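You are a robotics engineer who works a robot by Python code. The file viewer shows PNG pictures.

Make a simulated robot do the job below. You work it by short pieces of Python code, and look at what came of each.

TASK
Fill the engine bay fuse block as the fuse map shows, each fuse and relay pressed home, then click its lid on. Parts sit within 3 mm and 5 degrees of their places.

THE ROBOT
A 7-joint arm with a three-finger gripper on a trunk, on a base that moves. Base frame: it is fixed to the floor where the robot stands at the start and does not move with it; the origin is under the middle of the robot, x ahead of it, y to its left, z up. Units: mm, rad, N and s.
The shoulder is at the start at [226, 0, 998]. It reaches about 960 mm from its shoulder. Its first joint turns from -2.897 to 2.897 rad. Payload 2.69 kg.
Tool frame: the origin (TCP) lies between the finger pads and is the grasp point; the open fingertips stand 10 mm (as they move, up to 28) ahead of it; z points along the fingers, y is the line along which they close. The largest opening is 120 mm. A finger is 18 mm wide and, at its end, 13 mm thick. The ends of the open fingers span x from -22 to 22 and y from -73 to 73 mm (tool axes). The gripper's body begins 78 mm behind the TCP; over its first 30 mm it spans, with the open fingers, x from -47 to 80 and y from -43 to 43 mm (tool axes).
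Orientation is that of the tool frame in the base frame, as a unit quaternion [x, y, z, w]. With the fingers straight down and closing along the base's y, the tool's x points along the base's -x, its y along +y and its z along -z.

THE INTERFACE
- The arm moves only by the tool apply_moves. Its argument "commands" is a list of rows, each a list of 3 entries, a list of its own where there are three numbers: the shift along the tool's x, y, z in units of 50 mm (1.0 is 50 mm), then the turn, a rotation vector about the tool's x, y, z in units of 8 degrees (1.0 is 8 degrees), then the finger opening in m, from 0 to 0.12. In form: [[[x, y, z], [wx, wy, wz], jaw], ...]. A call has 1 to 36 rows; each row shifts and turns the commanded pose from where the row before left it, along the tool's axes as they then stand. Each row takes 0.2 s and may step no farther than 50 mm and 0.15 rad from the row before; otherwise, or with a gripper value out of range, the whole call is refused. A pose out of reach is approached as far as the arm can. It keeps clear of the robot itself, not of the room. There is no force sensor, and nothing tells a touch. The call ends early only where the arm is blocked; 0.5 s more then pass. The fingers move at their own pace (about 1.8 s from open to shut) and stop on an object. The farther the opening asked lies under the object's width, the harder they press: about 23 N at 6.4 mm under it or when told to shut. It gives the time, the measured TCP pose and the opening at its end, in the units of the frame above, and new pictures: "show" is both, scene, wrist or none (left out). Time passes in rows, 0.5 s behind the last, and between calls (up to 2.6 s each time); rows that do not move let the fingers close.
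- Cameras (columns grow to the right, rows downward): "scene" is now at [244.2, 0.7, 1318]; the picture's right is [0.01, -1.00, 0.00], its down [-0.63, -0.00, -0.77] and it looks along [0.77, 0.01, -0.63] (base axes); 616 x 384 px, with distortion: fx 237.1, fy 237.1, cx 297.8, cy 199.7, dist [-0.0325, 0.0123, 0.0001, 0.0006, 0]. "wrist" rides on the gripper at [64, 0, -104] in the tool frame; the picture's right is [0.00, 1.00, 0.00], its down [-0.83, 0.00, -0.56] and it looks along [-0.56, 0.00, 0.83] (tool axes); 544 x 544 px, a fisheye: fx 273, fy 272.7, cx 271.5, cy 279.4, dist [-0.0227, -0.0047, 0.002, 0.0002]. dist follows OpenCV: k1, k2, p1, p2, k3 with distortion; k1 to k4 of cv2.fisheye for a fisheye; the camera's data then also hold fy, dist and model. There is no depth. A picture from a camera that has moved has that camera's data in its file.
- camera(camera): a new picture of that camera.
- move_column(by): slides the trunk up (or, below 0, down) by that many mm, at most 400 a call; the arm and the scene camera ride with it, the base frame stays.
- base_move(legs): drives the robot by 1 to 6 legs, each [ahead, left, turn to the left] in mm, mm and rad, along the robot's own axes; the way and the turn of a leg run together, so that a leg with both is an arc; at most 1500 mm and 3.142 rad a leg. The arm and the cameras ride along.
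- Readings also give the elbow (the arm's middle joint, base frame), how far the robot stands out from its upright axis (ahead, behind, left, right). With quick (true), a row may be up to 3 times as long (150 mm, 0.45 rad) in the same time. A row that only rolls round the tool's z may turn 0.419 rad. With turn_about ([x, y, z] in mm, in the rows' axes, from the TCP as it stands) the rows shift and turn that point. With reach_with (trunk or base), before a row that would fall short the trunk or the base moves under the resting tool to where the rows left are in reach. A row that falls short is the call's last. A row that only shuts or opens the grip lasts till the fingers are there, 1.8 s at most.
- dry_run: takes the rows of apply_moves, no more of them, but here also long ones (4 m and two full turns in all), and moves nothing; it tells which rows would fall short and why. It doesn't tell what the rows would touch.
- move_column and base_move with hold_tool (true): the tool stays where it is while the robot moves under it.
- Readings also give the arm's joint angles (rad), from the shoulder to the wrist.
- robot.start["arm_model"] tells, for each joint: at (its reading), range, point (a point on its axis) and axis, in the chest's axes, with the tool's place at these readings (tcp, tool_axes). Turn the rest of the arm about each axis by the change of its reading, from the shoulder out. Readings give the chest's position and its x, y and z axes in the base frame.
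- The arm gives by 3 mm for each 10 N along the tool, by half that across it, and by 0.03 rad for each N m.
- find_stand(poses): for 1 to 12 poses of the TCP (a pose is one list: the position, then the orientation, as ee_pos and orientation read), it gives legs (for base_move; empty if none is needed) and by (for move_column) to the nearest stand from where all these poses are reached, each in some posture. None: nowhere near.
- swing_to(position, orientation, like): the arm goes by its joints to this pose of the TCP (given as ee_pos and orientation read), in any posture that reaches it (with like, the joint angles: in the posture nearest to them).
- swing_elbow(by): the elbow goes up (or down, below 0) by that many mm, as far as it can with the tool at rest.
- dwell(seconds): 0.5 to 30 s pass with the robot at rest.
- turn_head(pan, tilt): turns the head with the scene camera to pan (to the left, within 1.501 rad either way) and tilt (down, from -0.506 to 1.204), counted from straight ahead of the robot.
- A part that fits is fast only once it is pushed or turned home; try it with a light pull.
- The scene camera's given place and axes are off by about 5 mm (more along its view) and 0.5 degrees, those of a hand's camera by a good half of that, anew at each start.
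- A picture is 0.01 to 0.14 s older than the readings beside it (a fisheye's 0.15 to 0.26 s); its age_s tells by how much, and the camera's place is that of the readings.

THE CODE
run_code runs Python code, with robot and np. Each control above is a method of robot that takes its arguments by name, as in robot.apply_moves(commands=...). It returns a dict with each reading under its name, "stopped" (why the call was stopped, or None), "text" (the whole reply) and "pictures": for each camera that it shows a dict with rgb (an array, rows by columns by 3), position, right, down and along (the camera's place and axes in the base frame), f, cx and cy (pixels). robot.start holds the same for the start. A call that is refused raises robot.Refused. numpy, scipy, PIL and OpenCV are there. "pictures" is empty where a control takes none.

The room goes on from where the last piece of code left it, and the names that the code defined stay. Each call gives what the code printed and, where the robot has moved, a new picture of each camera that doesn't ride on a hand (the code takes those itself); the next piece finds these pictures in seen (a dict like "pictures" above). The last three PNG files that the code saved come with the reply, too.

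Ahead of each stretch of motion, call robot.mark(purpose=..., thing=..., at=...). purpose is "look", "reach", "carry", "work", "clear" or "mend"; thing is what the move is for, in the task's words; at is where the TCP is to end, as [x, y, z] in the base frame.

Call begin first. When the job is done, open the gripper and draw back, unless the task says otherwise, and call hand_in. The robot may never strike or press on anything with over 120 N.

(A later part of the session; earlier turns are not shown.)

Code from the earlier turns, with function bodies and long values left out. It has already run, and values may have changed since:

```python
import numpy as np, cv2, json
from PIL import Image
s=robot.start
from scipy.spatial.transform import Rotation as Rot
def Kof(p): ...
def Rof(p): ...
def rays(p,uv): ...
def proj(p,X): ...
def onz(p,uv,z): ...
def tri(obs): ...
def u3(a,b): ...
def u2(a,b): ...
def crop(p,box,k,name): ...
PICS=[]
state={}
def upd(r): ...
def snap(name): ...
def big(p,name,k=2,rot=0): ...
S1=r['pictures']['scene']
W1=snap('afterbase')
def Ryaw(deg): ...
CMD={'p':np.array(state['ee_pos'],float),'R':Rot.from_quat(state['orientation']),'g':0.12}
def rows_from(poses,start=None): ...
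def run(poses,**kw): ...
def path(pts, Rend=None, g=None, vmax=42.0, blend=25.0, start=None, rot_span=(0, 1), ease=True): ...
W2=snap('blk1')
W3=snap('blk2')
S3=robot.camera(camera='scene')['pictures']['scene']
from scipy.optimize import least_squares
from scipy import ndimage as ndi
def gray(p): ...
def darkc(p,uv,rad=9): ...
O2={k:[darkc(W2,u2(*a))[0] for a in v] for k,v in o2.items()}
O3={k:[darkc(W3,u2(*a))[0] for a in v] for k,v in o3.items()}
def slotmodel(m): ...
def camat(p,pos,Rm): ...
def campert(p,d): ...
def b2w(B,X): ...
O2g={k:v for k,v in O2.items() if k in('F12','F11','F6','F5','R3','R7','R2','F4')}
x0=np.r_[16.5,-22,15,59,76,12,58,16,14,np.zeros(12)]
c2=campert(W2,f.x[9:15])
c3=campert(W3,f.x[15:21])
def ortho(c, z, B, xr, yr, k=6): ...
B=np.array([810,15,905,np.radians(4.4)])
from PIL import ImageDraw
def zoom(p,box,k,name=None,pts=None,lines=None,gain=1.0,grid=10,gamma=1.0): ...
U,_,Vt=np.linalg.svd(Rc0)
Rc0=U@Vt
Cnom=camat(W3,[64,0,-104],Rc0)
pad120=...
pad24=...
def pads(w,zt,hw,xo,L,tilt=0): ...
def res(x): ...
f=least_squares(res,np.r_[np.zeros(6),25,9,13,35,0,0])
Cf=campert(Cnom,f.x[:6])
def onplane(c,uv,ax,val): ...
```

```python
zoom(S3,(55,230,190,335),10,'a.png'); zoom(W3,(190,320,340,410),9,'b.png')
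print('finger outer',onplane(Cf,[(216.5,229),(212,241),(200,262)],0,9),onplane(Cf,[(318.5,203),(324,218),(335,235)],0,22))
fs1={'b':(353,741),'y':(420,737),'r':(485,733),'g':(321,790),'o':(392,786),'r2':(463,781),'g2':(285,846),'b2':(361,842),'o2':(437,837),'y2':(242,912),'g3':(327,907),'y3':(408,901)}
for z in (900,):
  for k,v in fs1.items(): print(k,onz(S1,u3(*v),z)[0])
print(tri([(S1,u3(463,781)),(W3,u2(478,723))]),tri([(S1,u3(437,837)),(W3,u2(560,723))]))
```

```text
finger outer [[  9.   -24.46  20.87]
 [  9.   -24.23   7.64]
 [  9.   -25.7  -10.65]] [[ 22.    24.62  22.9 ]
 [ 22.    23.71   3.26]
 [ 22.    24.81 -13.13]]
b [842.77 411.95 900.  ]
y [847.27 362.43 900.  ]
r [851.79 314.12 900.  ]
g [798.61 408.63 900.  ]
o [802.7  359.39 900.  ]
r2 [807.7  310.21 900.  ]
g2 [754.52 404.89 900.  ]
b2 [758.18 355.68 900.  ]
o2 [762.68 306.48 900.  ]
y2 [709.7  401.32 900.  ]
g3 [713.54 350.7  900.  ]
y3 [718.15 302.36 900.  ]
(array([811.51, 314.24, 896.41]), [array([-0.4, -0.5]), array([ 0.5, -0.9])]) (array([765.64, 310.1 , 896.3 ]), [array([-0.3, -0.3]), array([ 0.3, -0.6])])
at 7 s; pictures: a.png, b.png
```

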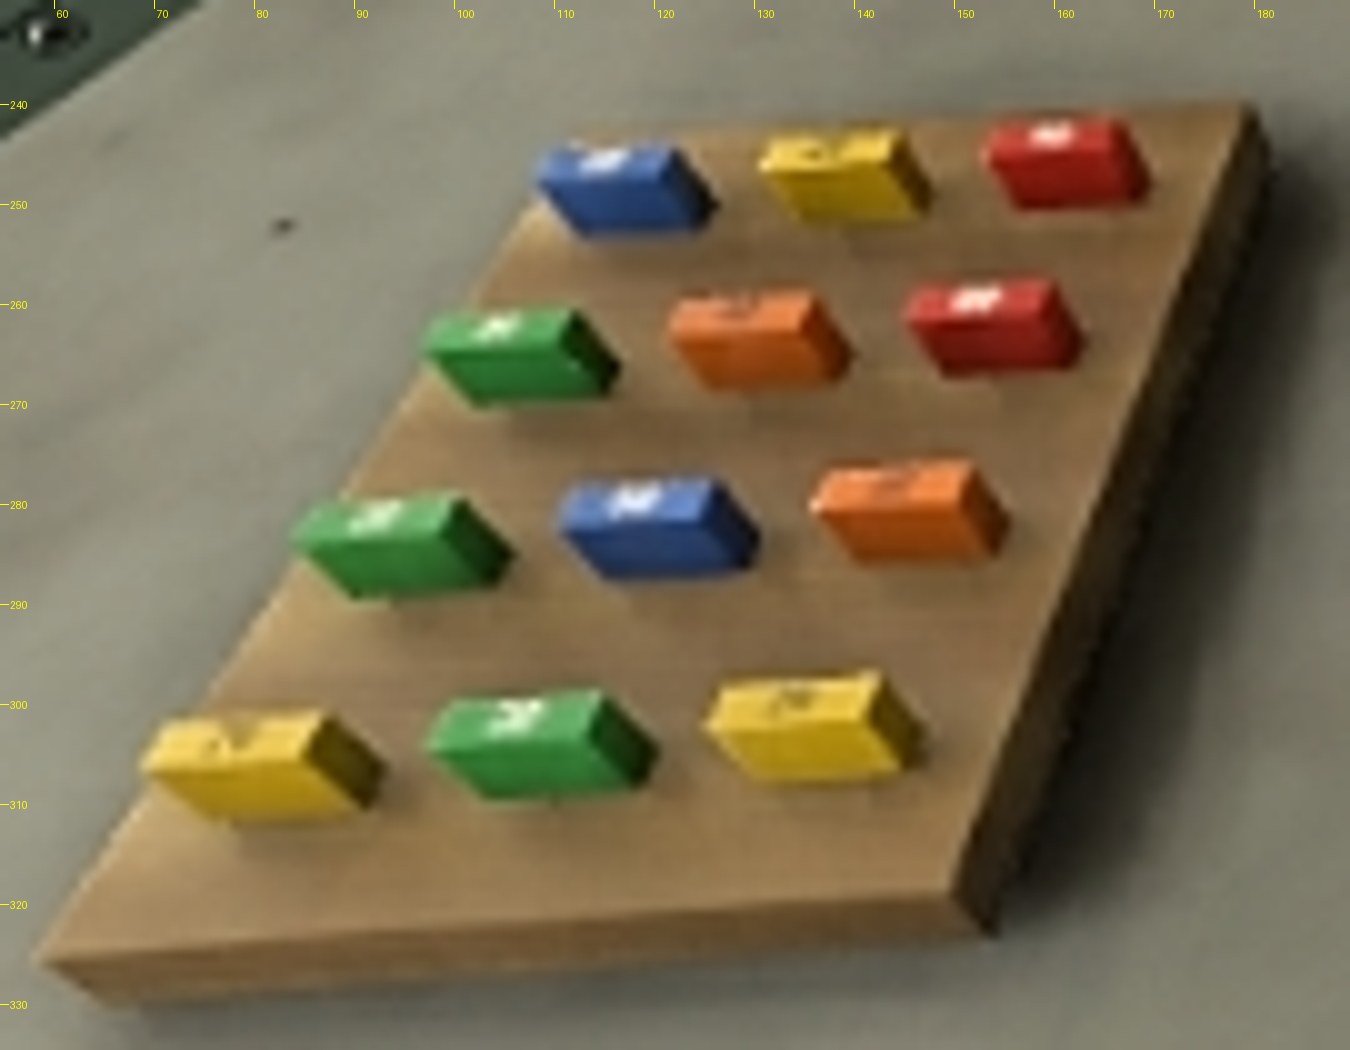

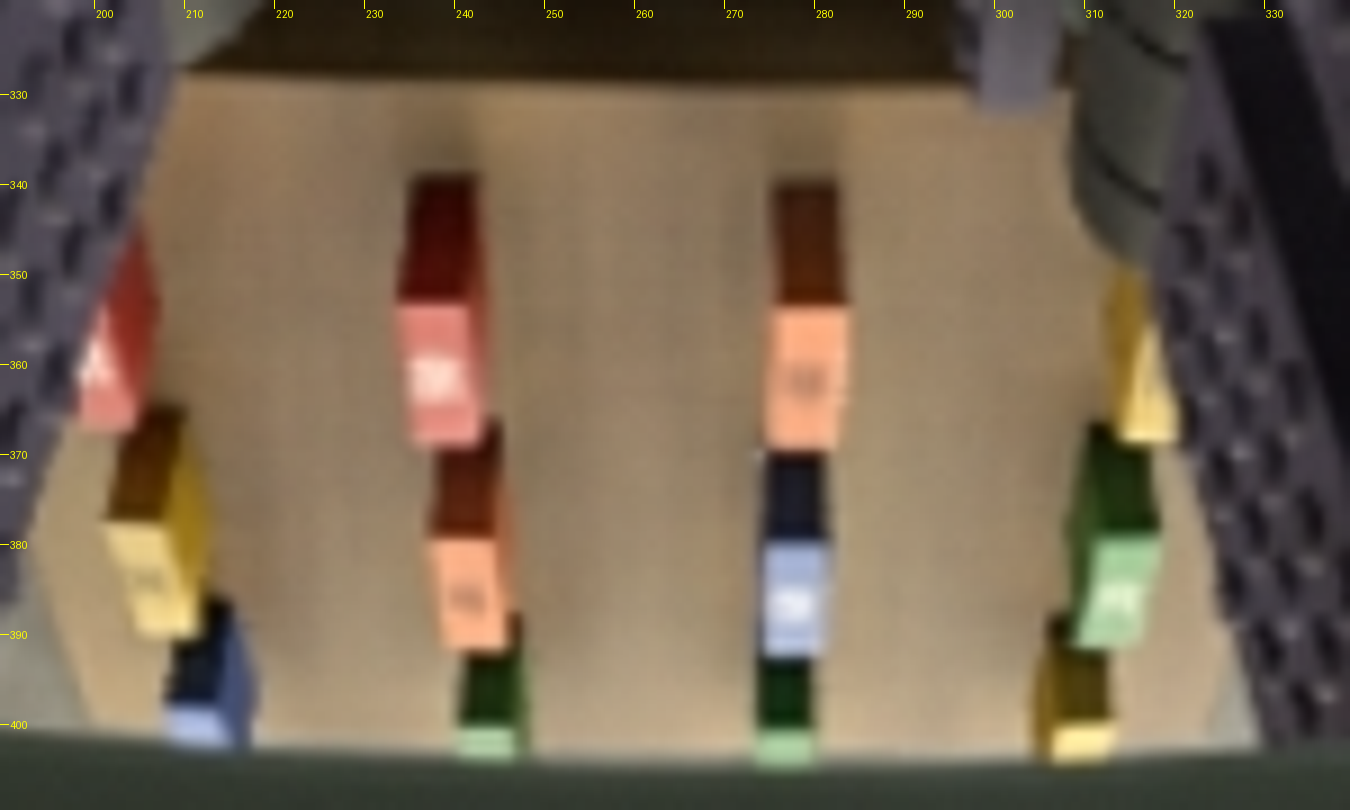

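```python
robot.mark(purpose='reach',thing='red 50 A fuse for F1',at=[809,312,912])
ps=path([[809,311,960]],Ryaw(94.6),g=0.024)
r=run(ps); print(r['joint angles'])
W4=snap('tray1'); big(W4,'w.png'); zoom(W4,(180,150,360,350),6,'a.png',gain=1.2)
```

```text
t 9.3 rows 7 cmd [809. 311. 960.] ee [808.2, 310.7, 958.9] err [-0.8 -0.3 -1.1] rot err [-0.08 -0.08  0.18] grip 24.0 stopped None
[-1.744, 1.829, 1.246, 1.85, 1.22, 1.798, 1.297]
at 9 s; pictures: scene, w.png, a.png
```

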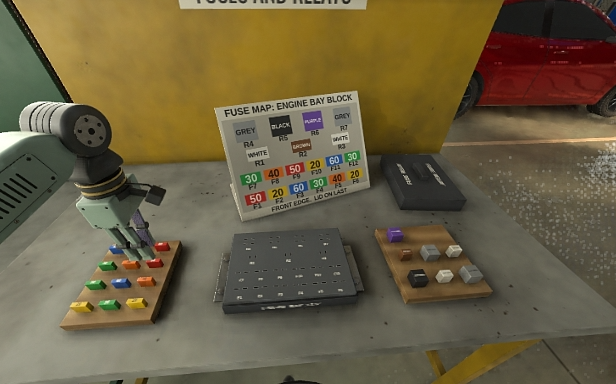

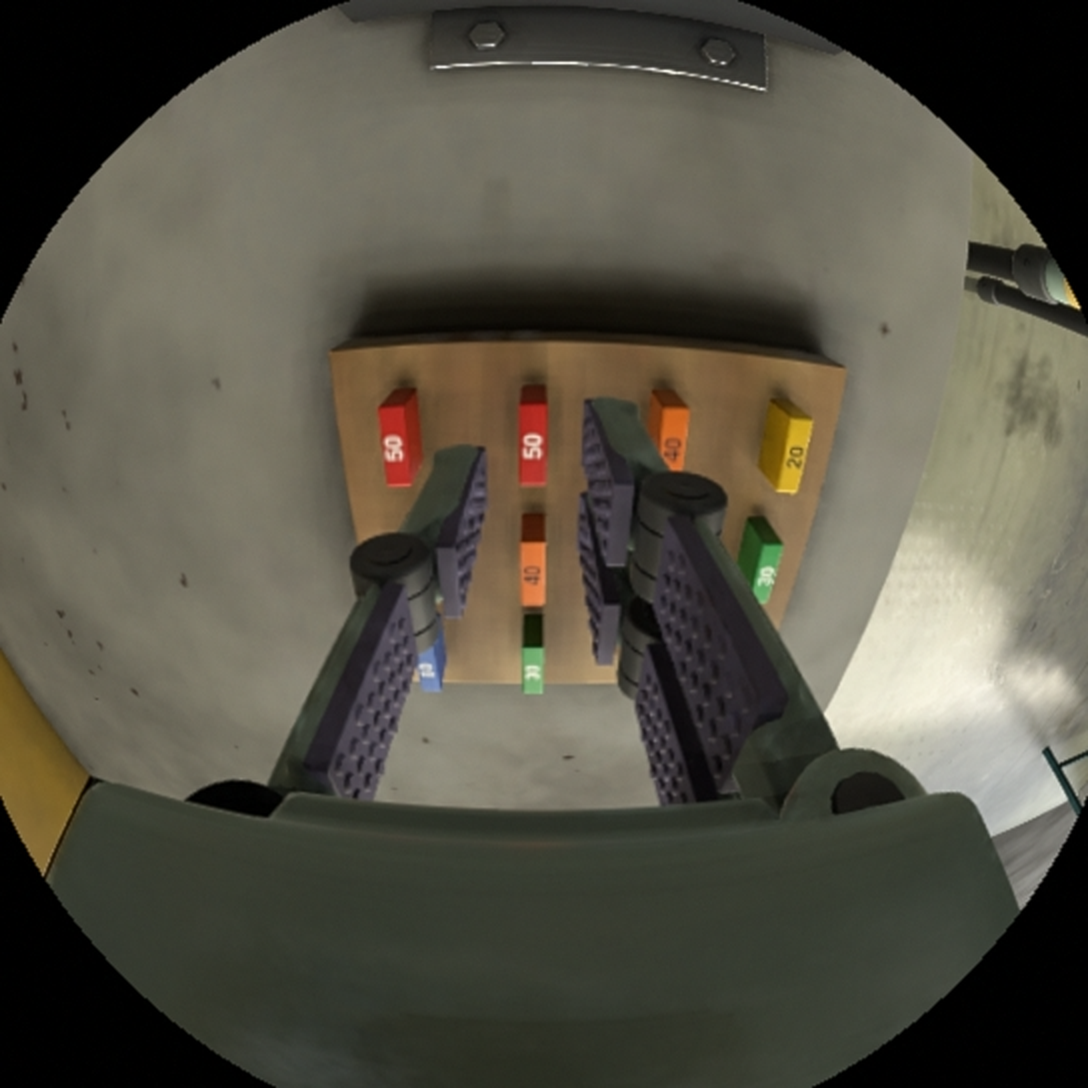

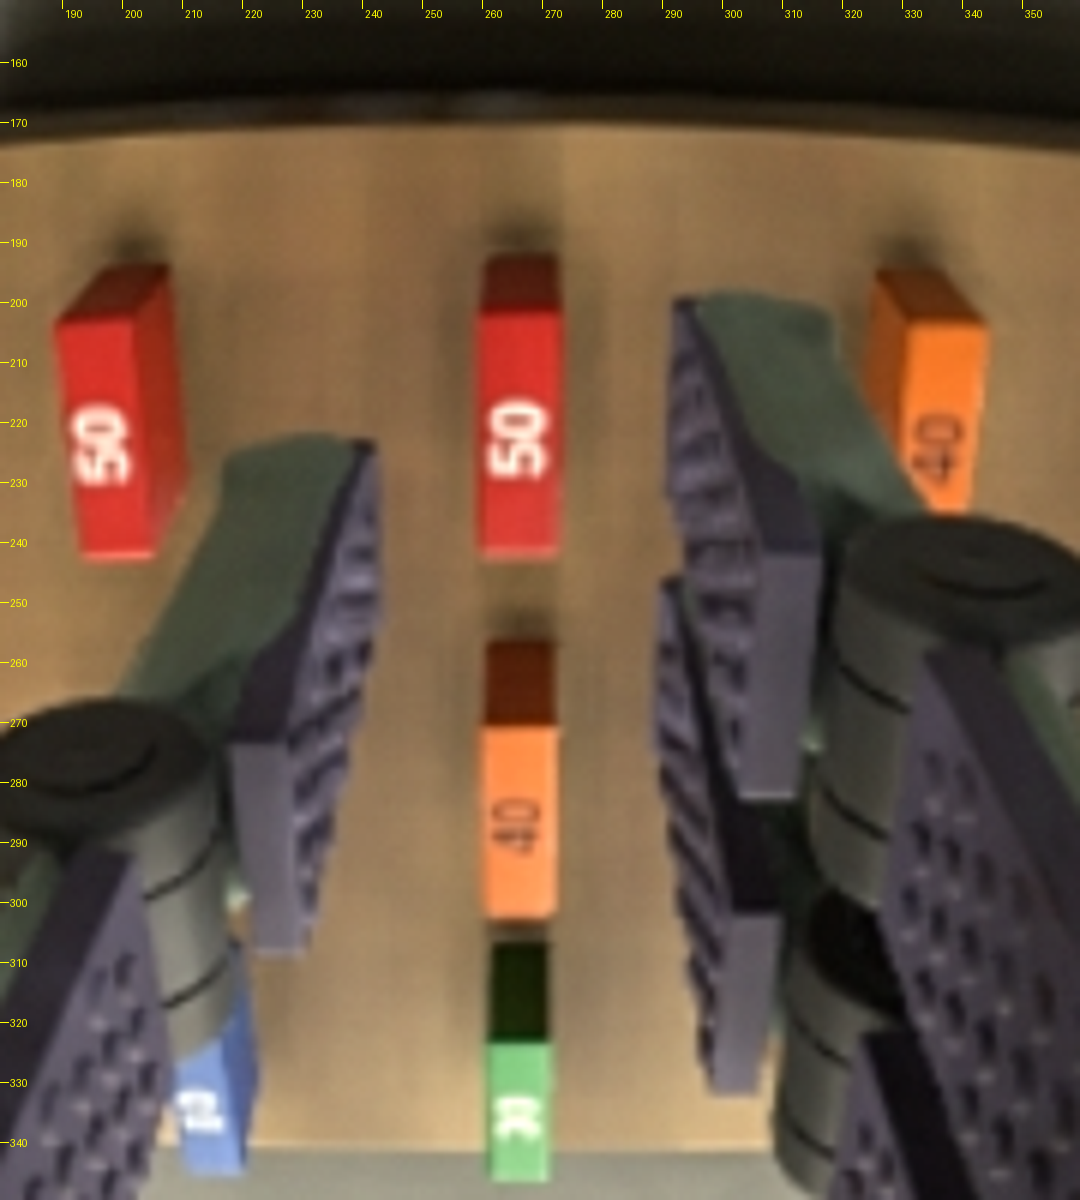

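```python
def samp(img,uv):
    return np.stack([ndi.map_coordinates(img[...,c],[uv[...,1],uv[...,0]],order=3,mode='nearest',prefilter=False) for c in range(3)],-1)
def spl(p):
    if 'spl' not in p:
        a=p['rgb'].astype(float); p['spl']=np.stack([ndi.spline_filter(a[...,c],3) for c in range(3)],-1)
    return p['spl']
def edge_meas(p,c,A,Bp,n=4,w=3.0,t0=.15,t1=.85,minc=4):
    # returns list of (t, point in picture, normal, contrast)
    A=np.array(A,float);Bp=np.array(Bp,float); out=[]; img=spl(p)
    ts=np.linspace(t0,t1,n+1); offs=np.arange(-w-1,w+1.01,0.25)
    for i in range(n):
        tt=np.linspace(ts[i],ts[i+1],5); uv=proj(c,A+np.outer(tt,Bp-A))
        d=uv[-1]-uv[0]; L=np.linalg.norm(d)
        if L<1e-3: continue
        d/=L; nn=np.array([-d[1],d[0]])
        pr=samp(img,uv[:,None,:]+offs[None,:,None]*nn).mean(0)
        g=np.linalg.norm(pr[4:]-pr[:-4],axis=1); o=offs[2:-2]
        j=g[2:-2].argmax()+2
        if g[j]<minc or j<=2 or j>=len(g)-3: continue
        lo=j;hi=j
        while lo>0 and g[lo-1]>0.5*g[j] and g[lo-1]<=g[lo]: lo-=1
        while hi<len(g)-1 and g[hi+1]>0.5*g[j] and g[hi+1]<=g[hi]: hi+=1
        ww=g[lo:hi+1]-0.5*g[j]; e=(ww*o[lo:hi+1]).sum()/ww.sum()
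        out.append((tt[2],uv[2]+e*nn,nn,g[j]))
    return out
def handmask(p,extra=()):
    # True where the hand may hide the scene (from polygons in the finger frame)
    m=np.zeros((544,544),np.uint8); w=p['grip']/2
    def box(x0,x1,y0,y1,z0,z1):
        P=np.array([(x,y,z) for x in np.linspace(x0,x1,3) for y in np.linspace(y0,y1,3) for z in np.linspace(z0,z1,5)])
        cv2.fillConvexPoly(m,cv2.convexHull(proj(Cf,P).round().astype(np.int32)),1)
    zt=28-18*(max(p['grip']-24,0)/96)**2
    box(-10,10,-w-14.5,-w,zt-50,zt+1); box(-23,23,w,w+14.5,zt-50,zt+1)
    box(-12,12,-w-22,-w,zt-62,zt-44); box(-25,25,w,w+22,zt-62,zt-44)
    box(-12,12,-max(w+22,45),-w,zt-100,zt-55); box(-25,25,w,max(w+22,45),zt-100,zt-55)
    for e in extra: box(*e)
    m[385:]=1
    yy,xx=np.mgrid[:544,:544]; m[np.hypot(xx-271.5,yy-279.4)>282]=1
    m[:3]=1;m[:,:3]=1;m[:,-3:]=1
    return cv2.dilate(m,np.ones((5,5),np.uint8))>0
def vis(m,uv):
    i=np.round(uv).astype(int)
    return 0<=i[0]<544 and 0<=i[1]<544 and not m[i[1],i[0]]
def fit_edges(p,camf,edgef,x0,mask,ws=(4,2.5,1.5),prior=None,minc=6):
    x=np.array(x0,float)
    for w in ws:
        c=camf(x); E=edgef(x); M=[]
        for i,(A,Bp,n) in enumerate(E):
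            for t,uv,nn,g in edge_meas(p,c,A,Bp,n,w,minc=minc):
                if mask is None or vis(mask,uv): M.append((i,t,uv,nn))
        I=np.array([m[0] for m in M]);T=np.array([m[1] for m in M]);UV=np.array([m[2] for m in M]);NN=np.array([m[3] for m in M])
        def res(x):
            E=edgef(x); A=np.array([e[0] for e in E],float)[I]; Bp=np.array([e[1] for e in E],float)[I]
            r=((proj(camf(x),A+T[:,None]*(Bp-A))-UV)*NN).sum(1)
            return r if prior is None else np.r_[r,prior(x)]
        f=least_squares(res,x,loss='soft_l1',f_scale=0.3,x_scale='jac'); x=f.x
    r=f.fun[:len(I)]
    return x,r,UV,I
def lines_of(c,E): return [proj(c,np.linspace(np.array(e[0],float),np.array(e[1],float),12)) for e in E]
def rect(cx,cy,z,hx,hy,n=(2,4)):
    return [((cx-hx,cy-hy,z),(cx+hx,cy-hy,z),n[0]),((cx-hx,cy+hy,z),(cx+hx,cy+hy,z),n[0]),((cx-hx,cy-hy,z),(cx-hx,cy+hy,z),n[1]),((cx+hx,cy-hy,z),(cx+hx,cy+hy,z),n[1])]
def inframe(c,B):
    Rb=Rot.from_euler('z',B[3]).as_matrix(); return camat(c,Rb.T@(c['position']-B[:3]),Rb.T@Rof(c))
# tray frame: origin at the grid's centre on the tray's top; rows i=0..3 near to far, columns j=0..2 right to left
FT={(0,0):'y',(0,1):'g',(0,2):'y',(1,0):'o',(1,1):'b',(1,2):'g',(2,0):'r',(2,1):'o',(2,2):'g',(3,0):'r',(3,1):'y',(3,2):'b'}
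def ftedges(m,present):
    px,py,T,L,H,hx,hy=m; E=[]
    for (i,j) in present:
        cx,cy=(i-1.5)*px,(j-1)*py
        E+=rect(cx,cy,H,T/2,L/2); E.append(((cx-T/2,cy-L/2,0),(cx+T/2,cy-L/2,0),2))
    E+=rect(0,0,0,hx,hy,(16,14))
    return E
print(onz(W4,[(266,222),(266,287),(266,336),(196,223),(398,229)],898),onz(W4,[(165.5,175.5),(422.5,183.5),(266,341.5)],877))
TB=np.array([783,359,877,np.radians(4.8)])
c0=inframe(W4,TB); m4=handmask(W4)
x,r,UV,I=fit_edges(W4,lambda x:campert(c0,x[:6]),lambda x:ftedges([x[6],50,*x[7:12]],FT),np.r_[np.zeros(6),45,9,29,21.6,97,80],m4,ws=(5,4,3,2,1.5))
print(x[:3],np.degrees(x[3:6]),x[6:],np.median(np.abs(r)),len(r))
c4=campert(c0,x[:6]); zoom(W4,(150,150,440,360),5,'a.png',pts=UV,lines=lines_of(c4,ftedges([x[6],50,*x[7:12]],FT)))
```

```text
[[811.63 313.34 898.  ]
 [807.77 364.69 898.  ]
 [804.02 416.28 898.  ]
 [858.23 316.9  898.  ]
 [718.82 307.39 898.  ]] [[886.51 288.67 877.  ]
 [695.41 273.82 877.  ]
 [802.23 445.39 877.  ]]
[ 0.63 -5.57  3.98] [-0.69  0.58 -0.28] [44.61  8.55 28.37 20.8  93.96 79.75] 0.12006227033069854 99
at 9 s; pictures: a.png
```

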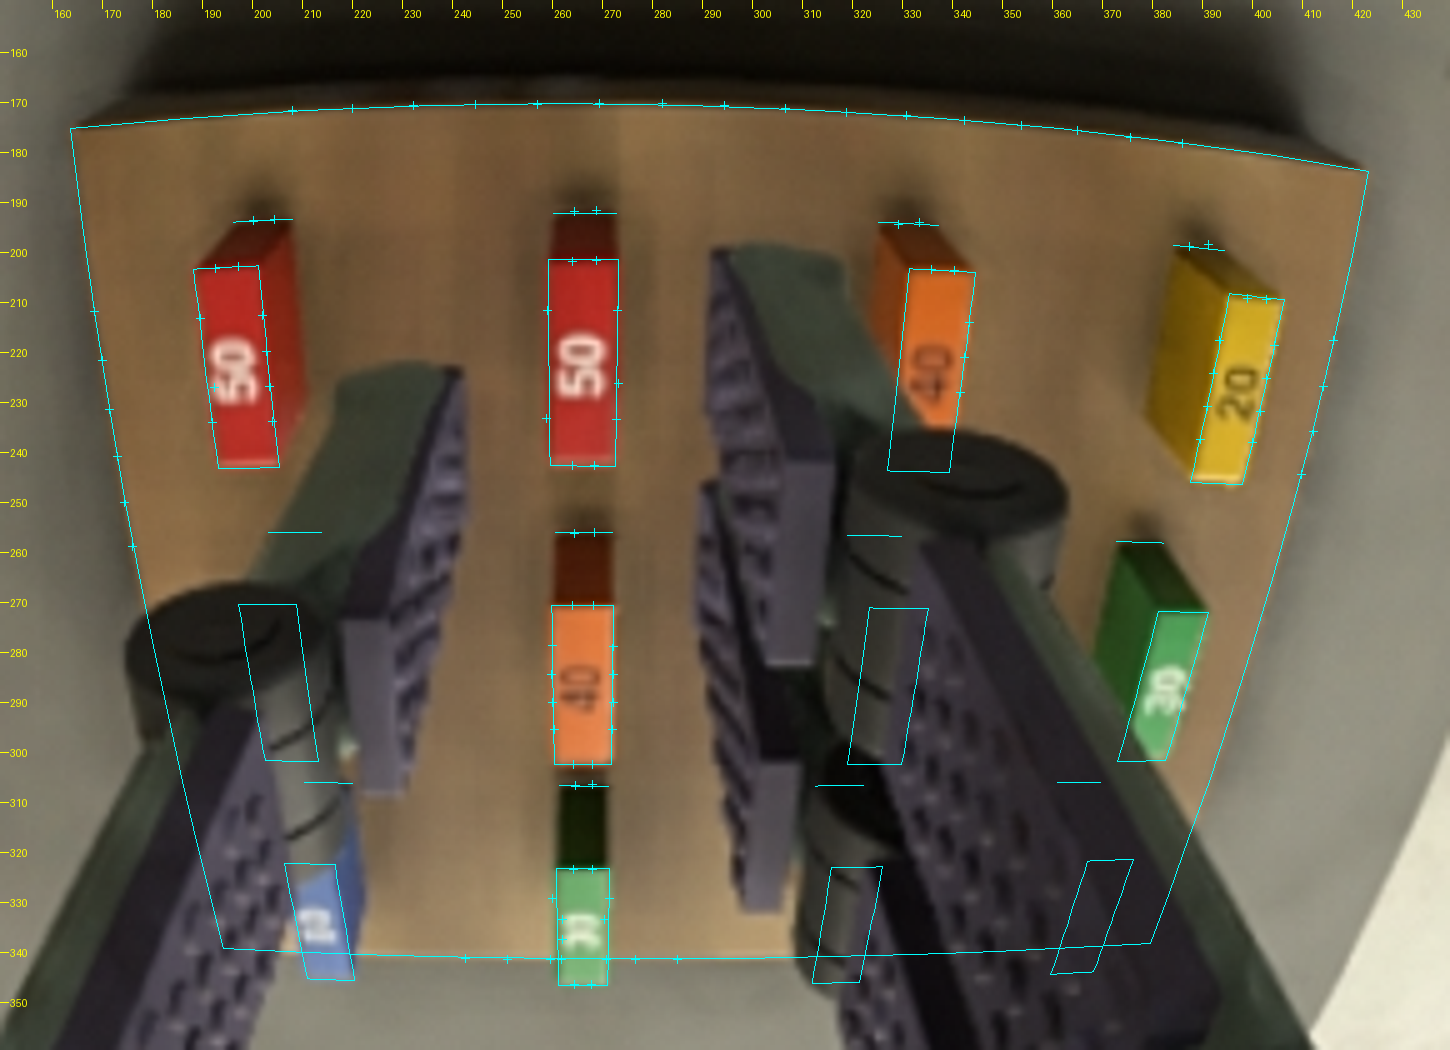

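```python
SL=slotmodel([38,16.5,-60,-24,13,57.1,76,12,58,16.1,14.05])
W2['cmd']=(np.array([800,-90,1005.]),Ryaw(95)); W3['cmd']=(np.array([790,135,990.]),Ryaw(95)); W4['cmd']=(np.array([809,311,960.]),Ryaw(94.6)); W1['cmd']=(np.array([700.1,-259.9,1092.4]),Ryaw(0.08))
def measure(p,c,E,mask,w=1.5,minc=6):
    M=[]
    for i,(A,Bp,n) in enumerate(E):
        for t,uv,nn,g in edge_meas(p,c,A,Bp,n,w,minc=minc):
            if mask is None or vis(mask,uv): M.append((i,t,uv,nn))
    return tuple(np.array([m[k] for m in M]) for k in range(4))
def eres(c,E,M):
    I,T,UV,NN=M; A=np.array([e[0] for e in E],float)[I]; Bp=np.array([e[1] for e in E],float)[I]
    return ((proj(c,A+T[:,None]*(Bp-A))-UV)*NN).sum(1)
mt=[x[6],50,*x[7:12]]
M4=measure(W4,c4,ftedges(mt,FT),m4)
m3=handmask(W3); m3[330:400,212:318]=False
c0=inframe(W3,TB)
x3,r,UV,I=fit_edges(W3,lambda x:campert(c0,np.r_[x,0,0,0]),lambda x:ftedges(mt,FT),[1,-3,0],m3,ws=(4,3,2,1.5)); print(x3,np.median(np.abs(r)),len(r))
c3t=campert(c0,np.r_[x3,0,0,0]); M3=measure(W3,c3t,ftedges(mt,FT),m3)
zoom(W3,(190,320,340,410),9,'b.png',pts=M3[2],lines=lines_of(c3t,ftedges(mt,FT)))
def toolcam(P,Rr,Ct):
    Rm=Rr.as_matrix(); return camat(Ct,P+Rm@Ct['position'],Rm@Rof(Ct))
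def res(x):
    Ct=campert(Cnom,x[:6]); B=x[6:10]; T=x[10:14]; m=x[14:21]; out=[]; cs=[]
    for k,W in enumerate((W2,W3,W4)):
        d=x[21+6*k:27+6*k]; P,Rr=W['cmd']
        cs.append(toolcam(P+d[:3],Rot.from_rotvec(d[3:])*Rr,Ct)); out+= [d[:3]/0.7*.25,d[3:]/0.003*.25]
    for c,O in((cs[0],O2g),(cs[1],O3)):
        for k,v in O.items(): out.append((proj(c,b2w(B,SL[k]))-np.array(v)).ravel())
    E=ftedges(m,FT); out+=[eres(inframe(cs[1],T),E,M3),eres(inframe(cs[2],T),E,M4)]
    g=x[39:]
    out+=[.4*(proj(Ct,pads(120+g[4],10+g[6],*g[1:4],g[5]))-pad120).ravel(),.4*(proj(Ct,pads(24+g[4],g[0],*g[1:4],g[5]))-pad24).ravel(),[g[6]/1*.25,g[4]/1*.25]]
    return np.concatenate(out)
f=least_squares(res,np.r_[np.zeros(6),812,15,905,.077,TB,mt,np.zeros(18),28,8.5,13,46,0,1.7,0],loss='soft_l1',f_scale=0.3,x_scale='jac'); X=f.x
print('mount',campert(Cnom,X[:6])['position'],np.degrees(X[3:6])); print('block',X[6:9],np.degrees(X[9])); print('tray',X[10:13],np.degrees(X[13]),X[14:21])
for k in range(3): print(X[21+6*k:24+6*k],np.degrees(X[24+6*k:27+6*k]))
print(X[39:], np.median(np.abs(f.fun)))
```

```text
[ 2.37 -0.04  5.55] 0.2118175748968386 84
mount [  61.72    1.22 -101.16] [-0.18  0.56 -0.23]
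block [810.12  21.49 903.96] 4.7822201855340625
tray [781.85 364.52 876.21] 4.663222624648669 [45.54 50.9   8.71 28.84 21.41 95.98 81.3 ]
[-0.24  0.61  0.52] [-0.11  0.11 -0.08]
[ 1.25 -0.61 -0.17] [-0.11 -0.24 -0.11]
[-0.56  0.   -0.29] [ 0.03 -0.    0.19]
[28.21  8.48 12.92 46.57  0.68  1.6   0.01] 0.12688846704575849
at 9 s; pictures: b.png
```

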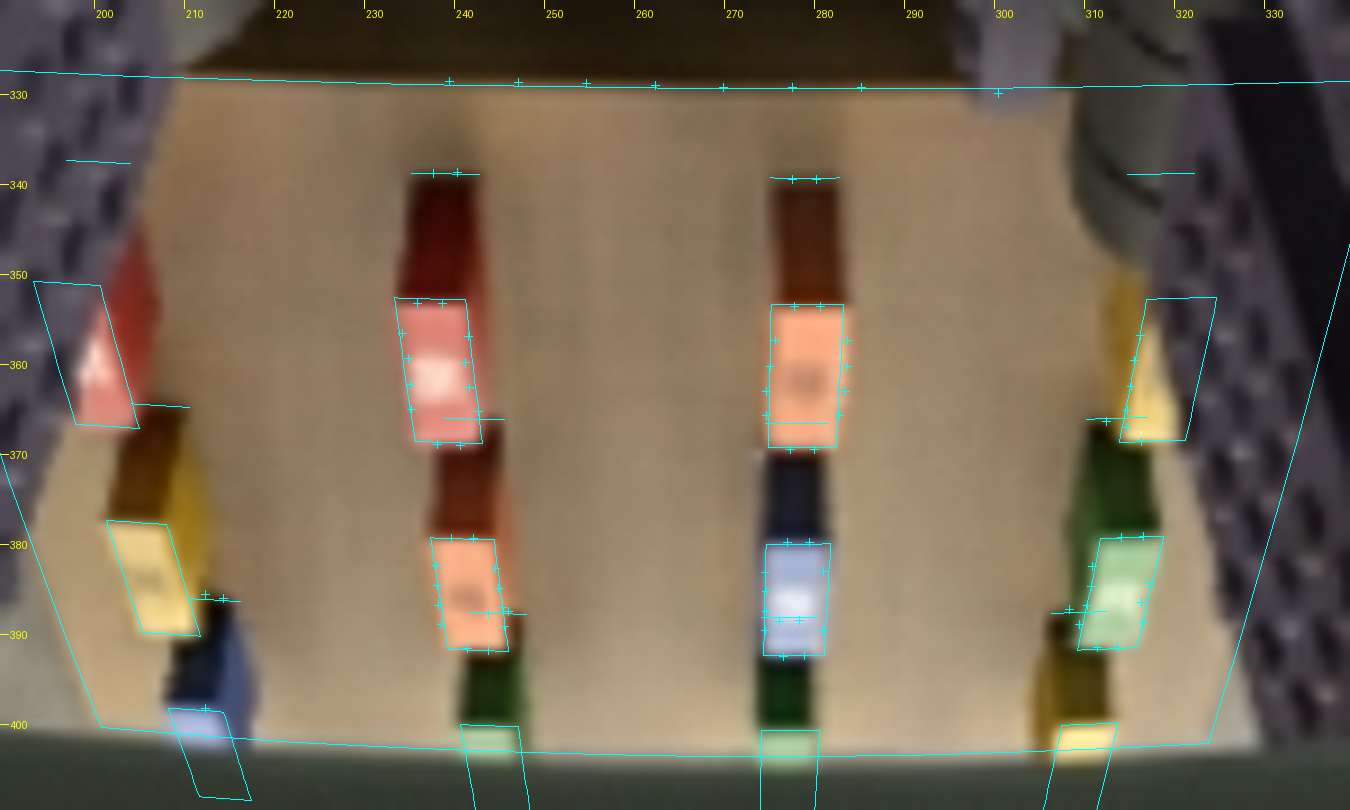

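```python
Ct=campert(Cnom,X[:6]); Cf=Ct
BB=X[6:10].copy(); TB=X[10:14].copy(); MT=np.array([46,51.4,8.8,29.1,21.6,97,82.1]); TB[2]-=1.8
def snap(name):
    r=robot.camera(camera='wrist'); p=r['pictures']['wrist']
    p['ee']=np.array(state['ee_pos'],float); p['q']=np.array(state['orientation'],float); p['name']=name; p['grip']=state['grip_width']
    p['cmd']=(CMD['p'].copy(),CMD['R']); PICS.append(p); return p
def toolof(c):
    # tool pose (position, Rot) in the frame in which camera c is given
    Rm=Rof(c)@Rof(Ct).T; return c['position']-Rm@Ct['position'],Rot.from_matrix(Rm)
def posecam(p,B,d):
    P,Rr=p['cmd']; return inframe(toolcam(P+d[:3],Rot.from_rotvec(d[3:6])*Rr,Ct),B)
ps=path([[809.2,315.6,935],[809.2,315.6,909]],Ryaw(94.6),vmax=25)
r=run(ps)
W5=snap('tray1down'); big(W5,'w.png')
m5=handmask(W5)
x,rr,UV,I=fit_edges(W5,lambda x:posecam(W5,TB,x),lambda x:ftedges(MT,FT),np.zeros(6),m5,ws=(5,3,2,1.5))
print(x[:3],np.degrees(x[3:]),np.median(np.abs(rr)),len(rr)); c5=posecam(W5,TB,x); P,Rr=toolof(c5); print('tool in tray',P,'fuse',0.5*MT[0],-MT[1])
x4,rr,_,_=fit_edges(W4,lambda x:posecam(W4,TB,x),lambda x:ftedges(MT,FT),np.zeros(6),m4,ws=(3,2,1.5)); print(x4[:3],np.degrees(x4[3:]),np.median(np.abs(rr)))
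zoom(W5,(130,150,440,400),5,'a.png',pts=UV,lines=lines_of(c5,ftedges(MT,FT)))
```

```text
t 10.7 rows 5 cmd [809.2 315.6 909. ] ee [809.0, 313.8, 908.3] err [-0.2 -1.8 -0.7] rot err [-0.08 -0.08  0.02] grip 24.0 stopped None
[1.17 2.21 0.34] [ 0.17 -0.18  0.06] 0.16139636506865926 95
tool in tray [ 24.62 -48.87  34.93] fuse 23.0 -51.4
[-0.24 -1.13 -0.19] [0.01 0.   0.19] 0.11444303233633757
at 11 s; pictures: scene, w.png, a.png
```

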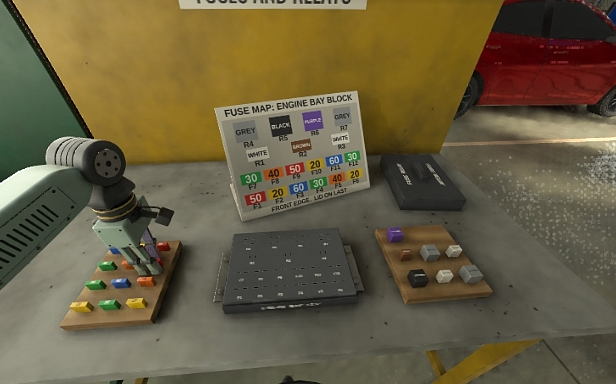

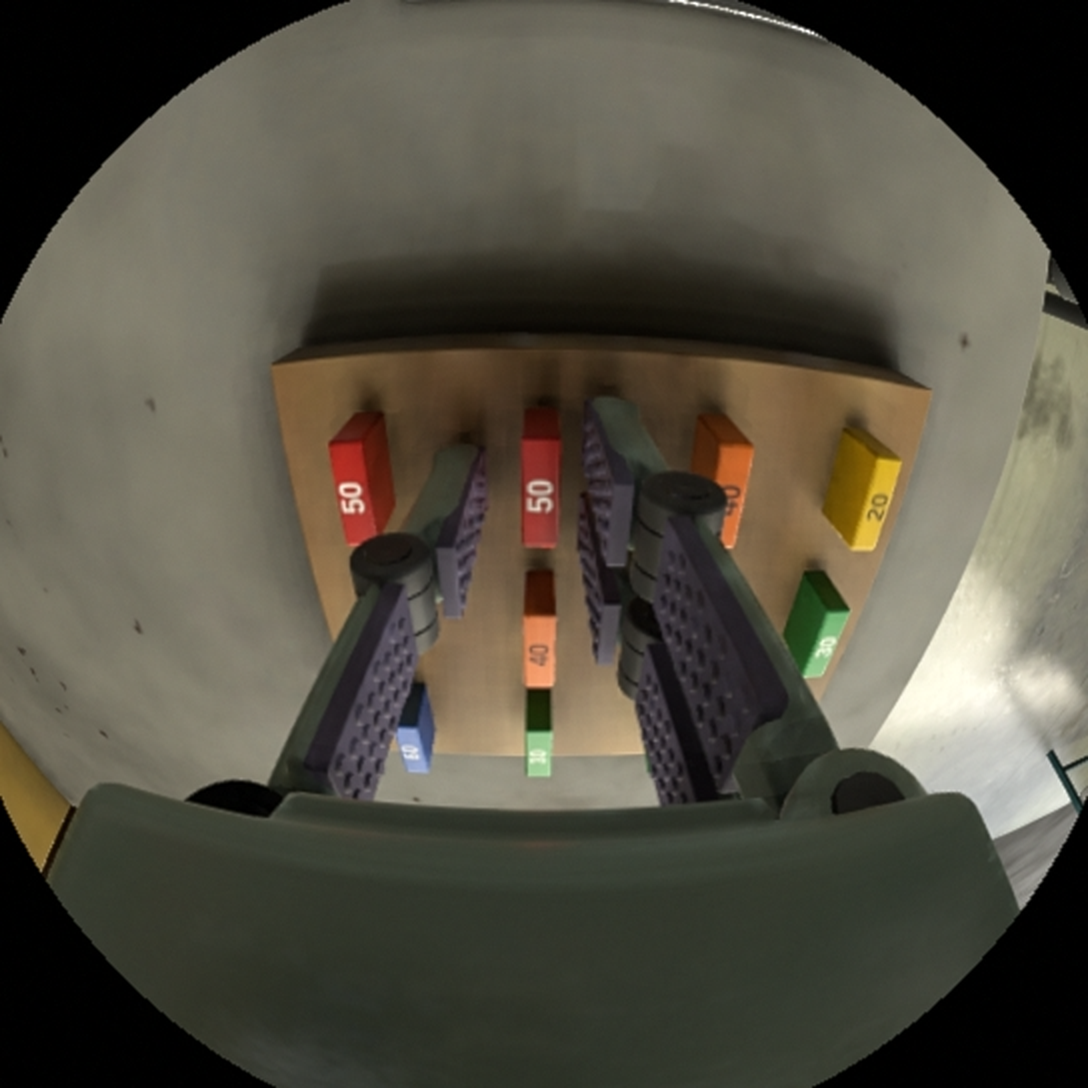

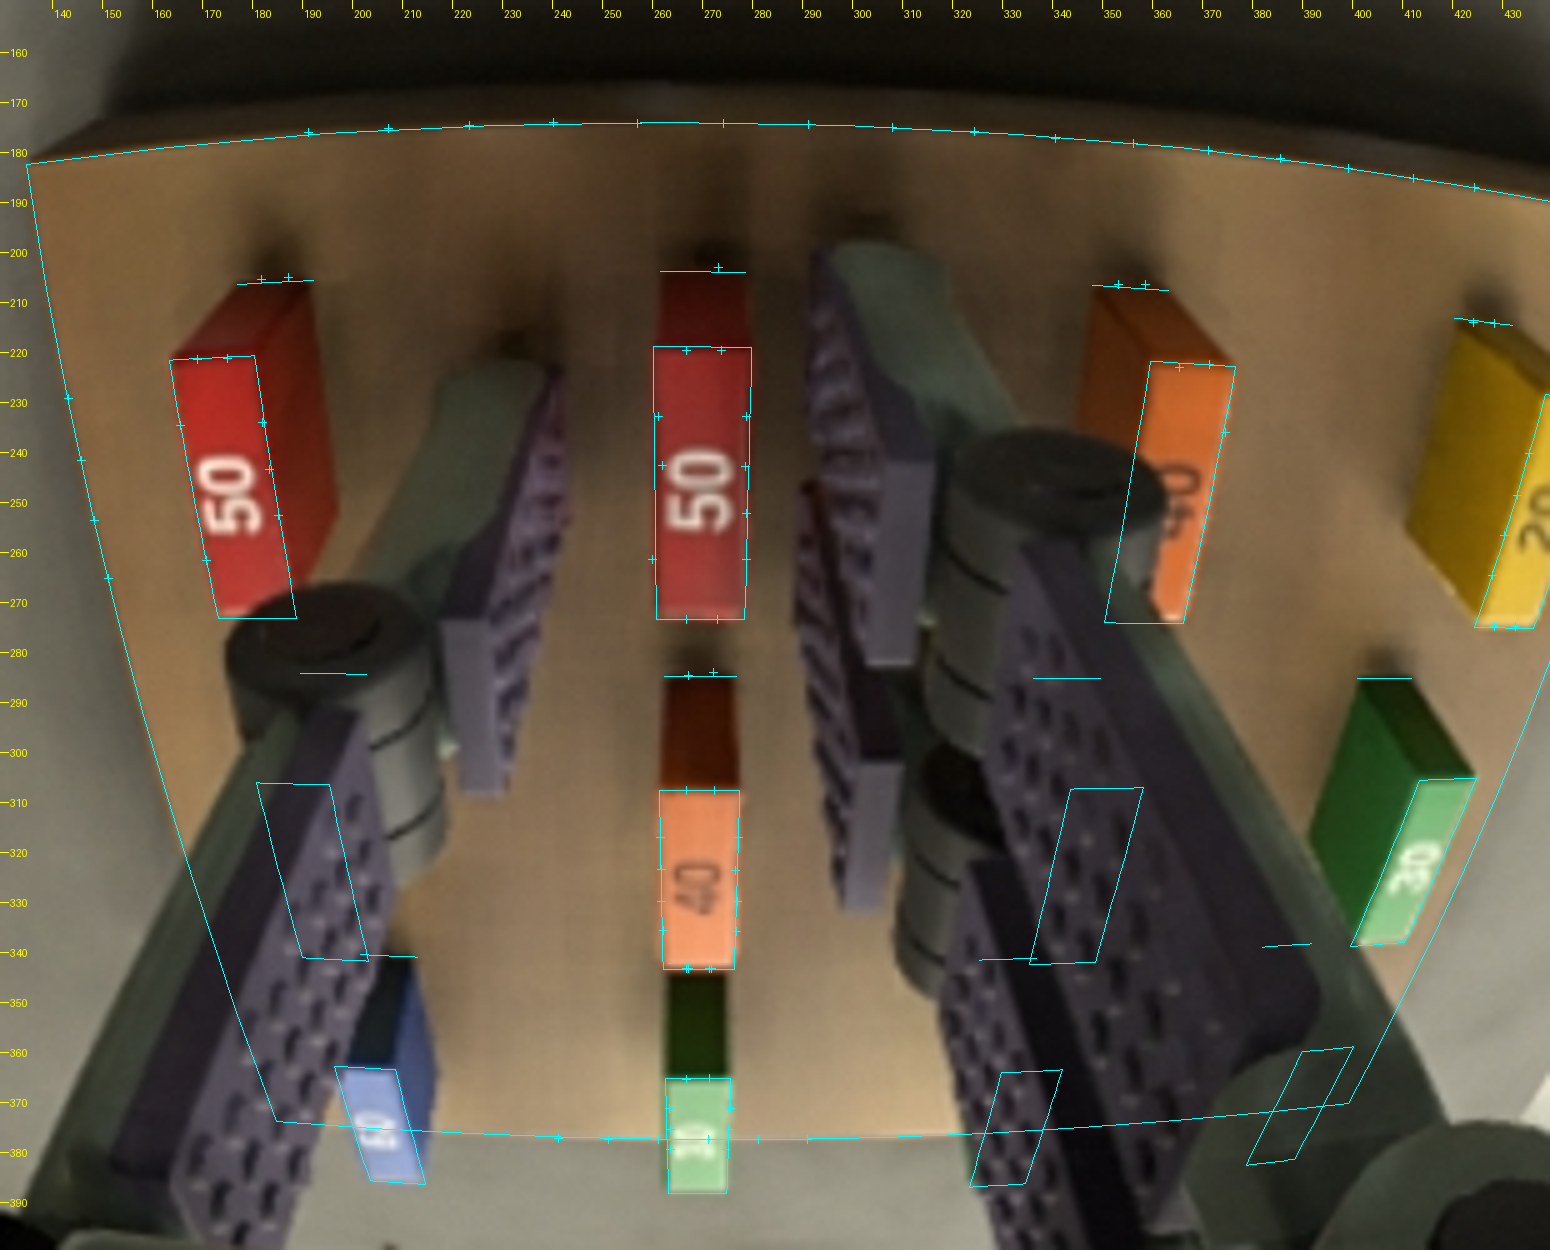

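```python
W5b=snap('tray1down_b')
x5,rr,UV,I=fit_edges(W5b,lambda x:posecam(W5b,TB,x),lambda x:ftedges(MT,FT),x,m5,ws=(3,2,1.5))
print(x5[:3],np.degrees(x5[3:]),np.median(np.abs(rr)))
def givenerr(W):
    c=toolcam(*W['cmd'],Cnom); return W['position']-c['position'],np.degrees(Rot.from_matrix(Rof(W)@Rof(c).T).as_rotvec())
for W in (W2,W3,W4,W5,W5b): print(W['name'],givenerr(W),W['ee']-W['cmd'][0],W['age_s'])
print(r['text'])
AM=s['arm_model']
def fk(q,chest):
    Rm=np.eye(3); t=np.zeros(3)
    for qi,q0,pt,ax in zip(q,AM['at'],AM['point'],AM['axis']):
        Rj=Rot.from_rotvec(np.array(ax)/np.linalg.norm(ax)*(qi-q0)).as_matrix(); pt=np.array(pt)
        t=t+Rm@(pt-Rj@pt); Rm=Rm@Rj
    return Rot.from_euler('z',0.0014).apply(Rm@np.array(AM['tcp'])+t)+chest
ch=np.array([386,-0.5,997.6])
for q,c in (([-0.974,2.004,1.054,2.145,0.922,1.719,0.147],W2),([-1.587,1.862,1.037,2.155,1.019,1.819,0.766],W3),([-1.744,1.829,1.246,1.85,1.22,1.798,1.297],W4),(r['joint angles'],W5)): print(fk(q,ch)-c['cmd'][0])
```

```text
[1.25 2.22 0.31] [ 0.17 -0.11  0.09] 0.15425234450355366
blk1 (array([ 0.52,  0.16, -0.3 ]), array([-0.17,  0.09,  0.06])) [-1.1 -0.7 -0.1] 0.24
blk2 (array([ 0.22, -0.74, -1.3 ]), array([-0.06, -0.16,  0.01])) [ 1.4 -0.3 -0.8] 0.248
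tray1 (array([-0.43,  0.89, -0.1 ]), array([-0.31,  0.  ,  0.28])) [-0.8 -0.3 -1.1] 0.238
tray1down (array([ 0.07, -1.01, -2.1 ]), array([-0.07, -0.06,  0.3 ])) [-0.2 -1.8 -0.7] 0.244
tray1down_b (array([ 0.07, -1.01, -2.1 ]), array([-0.07, -0.06,  0.3 ])) [-0.2 -1.8 -0.7] 0.244
time_s: 10.7
ee_pos: [809.0, 313.8, 908.3]
orientation: [0.735, -0.678, 0.001, 0.0]
grip_width: 24.0
joint angles: [-1.754, 1.765, 1.323, 1.908, 1.304, 1.735, 1.288]
elbow: [457.3, 351.3, 1075.8]
joints allow a turn about the tool's z of: [1.745, -1.745]
trunk travel left (down, up): [-575.0, 38.0]
robot x, y, heading: [257.9, -2.7, 0.0]
stands out: [593.0, 306.0, 416.0, 306.0]
chest position: [386.5, 0.1, 998.4]
chest axes: [[1.0, -0.0014, 0.0], [0.0014, 1.0, 0.0], [0.0, 0.0, 1.0]]
head pan, tilt: [0.007, 0.688]
[-0.31 -0.03 -1.39]
[-0.15  0.63  0.01]
[-1.91  1.09 -1.92]
[-0.66 -0.34 -0.86]
at 11 s; pictures: none, as the robot has not moved
```

```python
LOG=[]  # (name, joint readings, cmd pose, measured error, frame)
for W,xx,q in((W4,x4,[-1.744,1.829,1.246,1.85,1.22,1.798,1.297]),(W5,x5,r['joint angles'])): LOG.append((W['name'],q,W['cmd'],xx,'T'))
d=Rot.from_euler('z',TB[3]).apply([-1.7,-2.0,0])
P=CMD['p']+d
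r=run([(P,CMD['R'],0.016)]); print(r['joint angles'])
W6=snap('tray1corr'); m6=handmask(W6,[(-16,16,-8,8,10,36)])
x6,rr,UV,I=fit_edges(W6,lambda x:posecam(W6,TB,x),lambda x:ftedges(MT,FT),x5,m6,ws=(4,3,2,1.5))
print(x6[:3],np.degrees(x6[3:]),np.median(np.abs(rr)),toolof(posecam(W6,TB,x6))[0]); LOG.append((W6['name'],r['joint angles'],W6['cmd'],x6,'T'))
r=run([(P,CMD['R'],0.0)]); print(r['joint angles'])
W7=snap('tray1shut'); m7=handmask(W7,[(-16,16,-8,8,10,36)])
x7,rr,UV,I=fit_edges(W7,lambda x:posecam(W7,TB,x),lambda x:ftedges(MT,FT),x6,m7,ws=(4,3,2,1.5))
print(x7[:3],np.degrees(x7[3:]),np.median(np.abs(rr)),toolof(posecam(W7,TB,x7))[0])
zoom(W7,(200,170,340,330),8,'a.png',lines=lines_of(posecam(W7,TB,x7),ftedges(MT,FT)),gain=1.5)
```

```text
t 11.4 rows 1 cmd [807.67 313.47 909.  ] ee [807.5, 312.3, 908.1] err [-0.17 -1.17 -0.9 ] rot err [-0.08 -0.08  0.02] grip 16.0 stopped None
[-1.758, 1.765, 1.321, 1.915, 1.302, 1.733, 1.283]
[ 1.55  2.3  -2.02] [ 0.29 -0.21  0.13] 0.18296205185352366 [ 23.31 -50.82  32.57]
t 12.2 rows 1 cmd [807.67 313.47 909.  ] ee [807.5, 312.3, 908.1] err [-0.17 -1.17 -0.9 ] rot err [-0.08 -0.08  0.02] grip 9.1 stopped None
[-1.758, 1.765, 1.323, 1.915, 1.302, 1.733, 1.283]
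[ 1.78  2.24 -2.03] [ 0.39 -0.09  0.14] 0.2133491604162935 [ 23.53 -50.9   32.56]
at 12 s; pictures: scene, a.png
```

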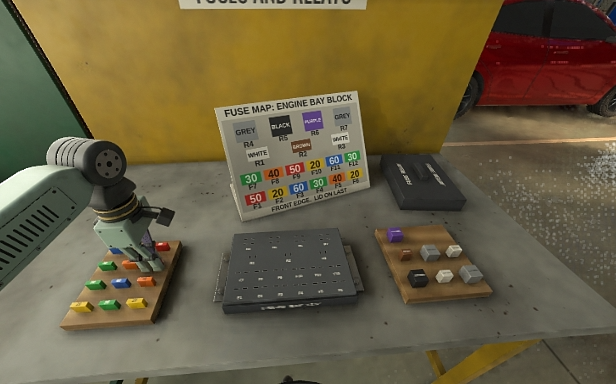

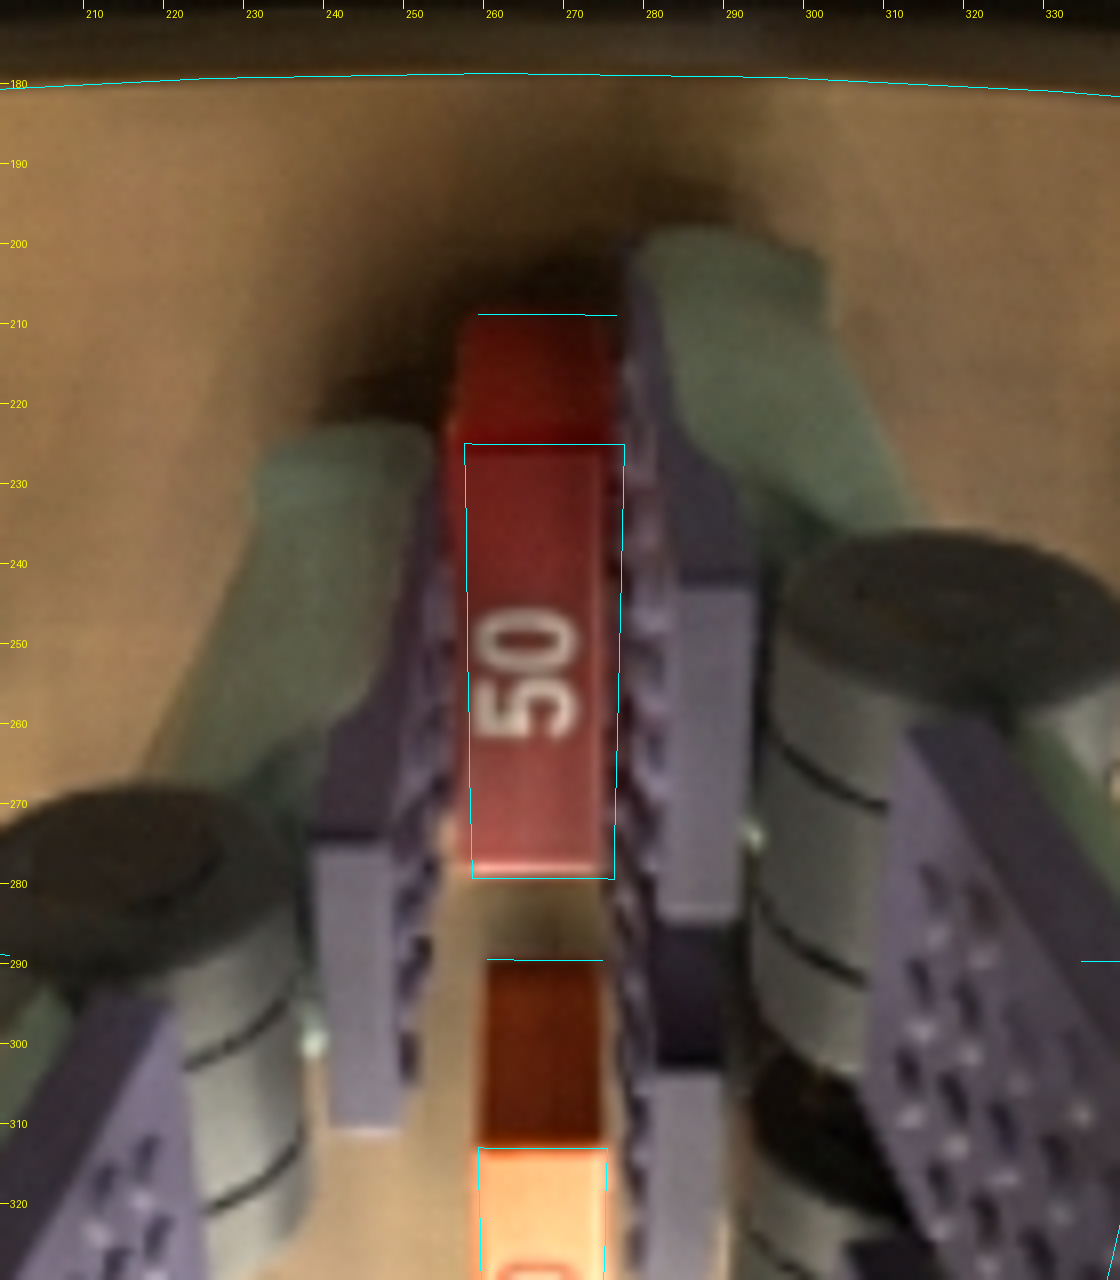

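```python
def track(pa,pb,mask,n=300):
    ga=cv2.cvtColor(pa['rgb'],cv2.COLOR_RGB2GRAY); gb=cv2.cvtColor(pb['rgb'],cv2.COLOR_RGB2GRAY)
    gb=np.clip(gb*(ga[~mask].mean()/gb[~mask].mean()),0,255).astype(np.uint8)
    mk=cv2.erode((~mask).astype(np.uint8),np.ones((15,15),np.uint8))
    pts=cv2.goodFeaturesToTrack(cv2.GaussianBlur(ga,(0,0),1),n,0.02,8,mask=mk,blockSize=5)
    q,st,er=cv2.calcOpticalFlowPyrLK(ga,gb,pts,None,winSize=(13,13),maxLevel=2)
    return pts[st[:,0]==1,0],q[st[:,0]==1,0]
a,b=track(W5b,W6,m5|m6)
for u,v in zip(a,b): print(u,v-u)
for W in (W5b,W6,W7): print(givenerr(W))
big(W6,'w.png')
```

```text
[264. 364.] [-1.85  4.32]
[171. 243.] [-3.28  5.48]
[274. 363.] [-2.04  4.3 ]
[274. 346.] [-1.76  4.42]
[264. 346.] [-2.1   4.48]
[179. 248.] [-3.07  5.55]
[440. 231.] [-0.88  5.4 ]
[449. 232.] [-0.21  5.46]
[263. 305.] [-2.6  5.9]
[439. 261.] [-0.72  5.44]
[375. 222.] [-1.32  5.6 ]
[444. 247.] [-0.79  5.43]
[271. 331.] [-2.56  4.99]
[482. 172.] [0.47 3.38]
[166. 222.] [-3.3   5.31]
[463. 193.] [0.92 4.41]
[137. 180.] [-3.01  4.57]
[ 69. 315.] [-1.14  2.54]
[264. 323.] [-2.54  5.21]
[509. 218.] [0.41 0.89]
[486. 284.] [0.62 1.33]
[423. 215.] [-0.24  4.83]
[179. 223.] [-2.59  5.25]
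[ 74. 200.] [-2.28  3.44]
[ 51. 366.] [-0.53  1.58]
[511. 324.] [ 1.26 -0.79]
[530. 338.] [-0.02  0.52]
[190. 207.] [-3.32  5.36]
[504. 330.] [ 0.23 -0.09]
[524. 217.] [0.22 0.86]
[445. 184.] [0.26 4.4 ]
[519. 179.] [0.62 1.33]
[361. 182.] [-1.94  4.54]
[519. 199.] [0.68 0.75]
[ 16. 335.] [-0.54  1.56]
[504. 354.] [0.16 0.34]
[518. 336.] [0.02 0.31]
[509. 338.] [0.01 0.25]
[178. 204.] [-2.57  4.66]
[522. 366.] [-0.05  0.21]
[155. 171.] [-3.12  4.18]
[512. 356.] [0.03 0.56]
(array([ 0.07, -1.01, -2.1 ]), array([-0.07, -0.06,  0.3 ]))
(array([ 1.5 ,  0.33, -2.2 ]), array([-0.01, -0.09,  0.32]))
(array([ 1.5 ,  0.33, -2.2 ]), array([-0.01, -0.08,  0.3 ]))
at 12 s; pictures: w.png
```

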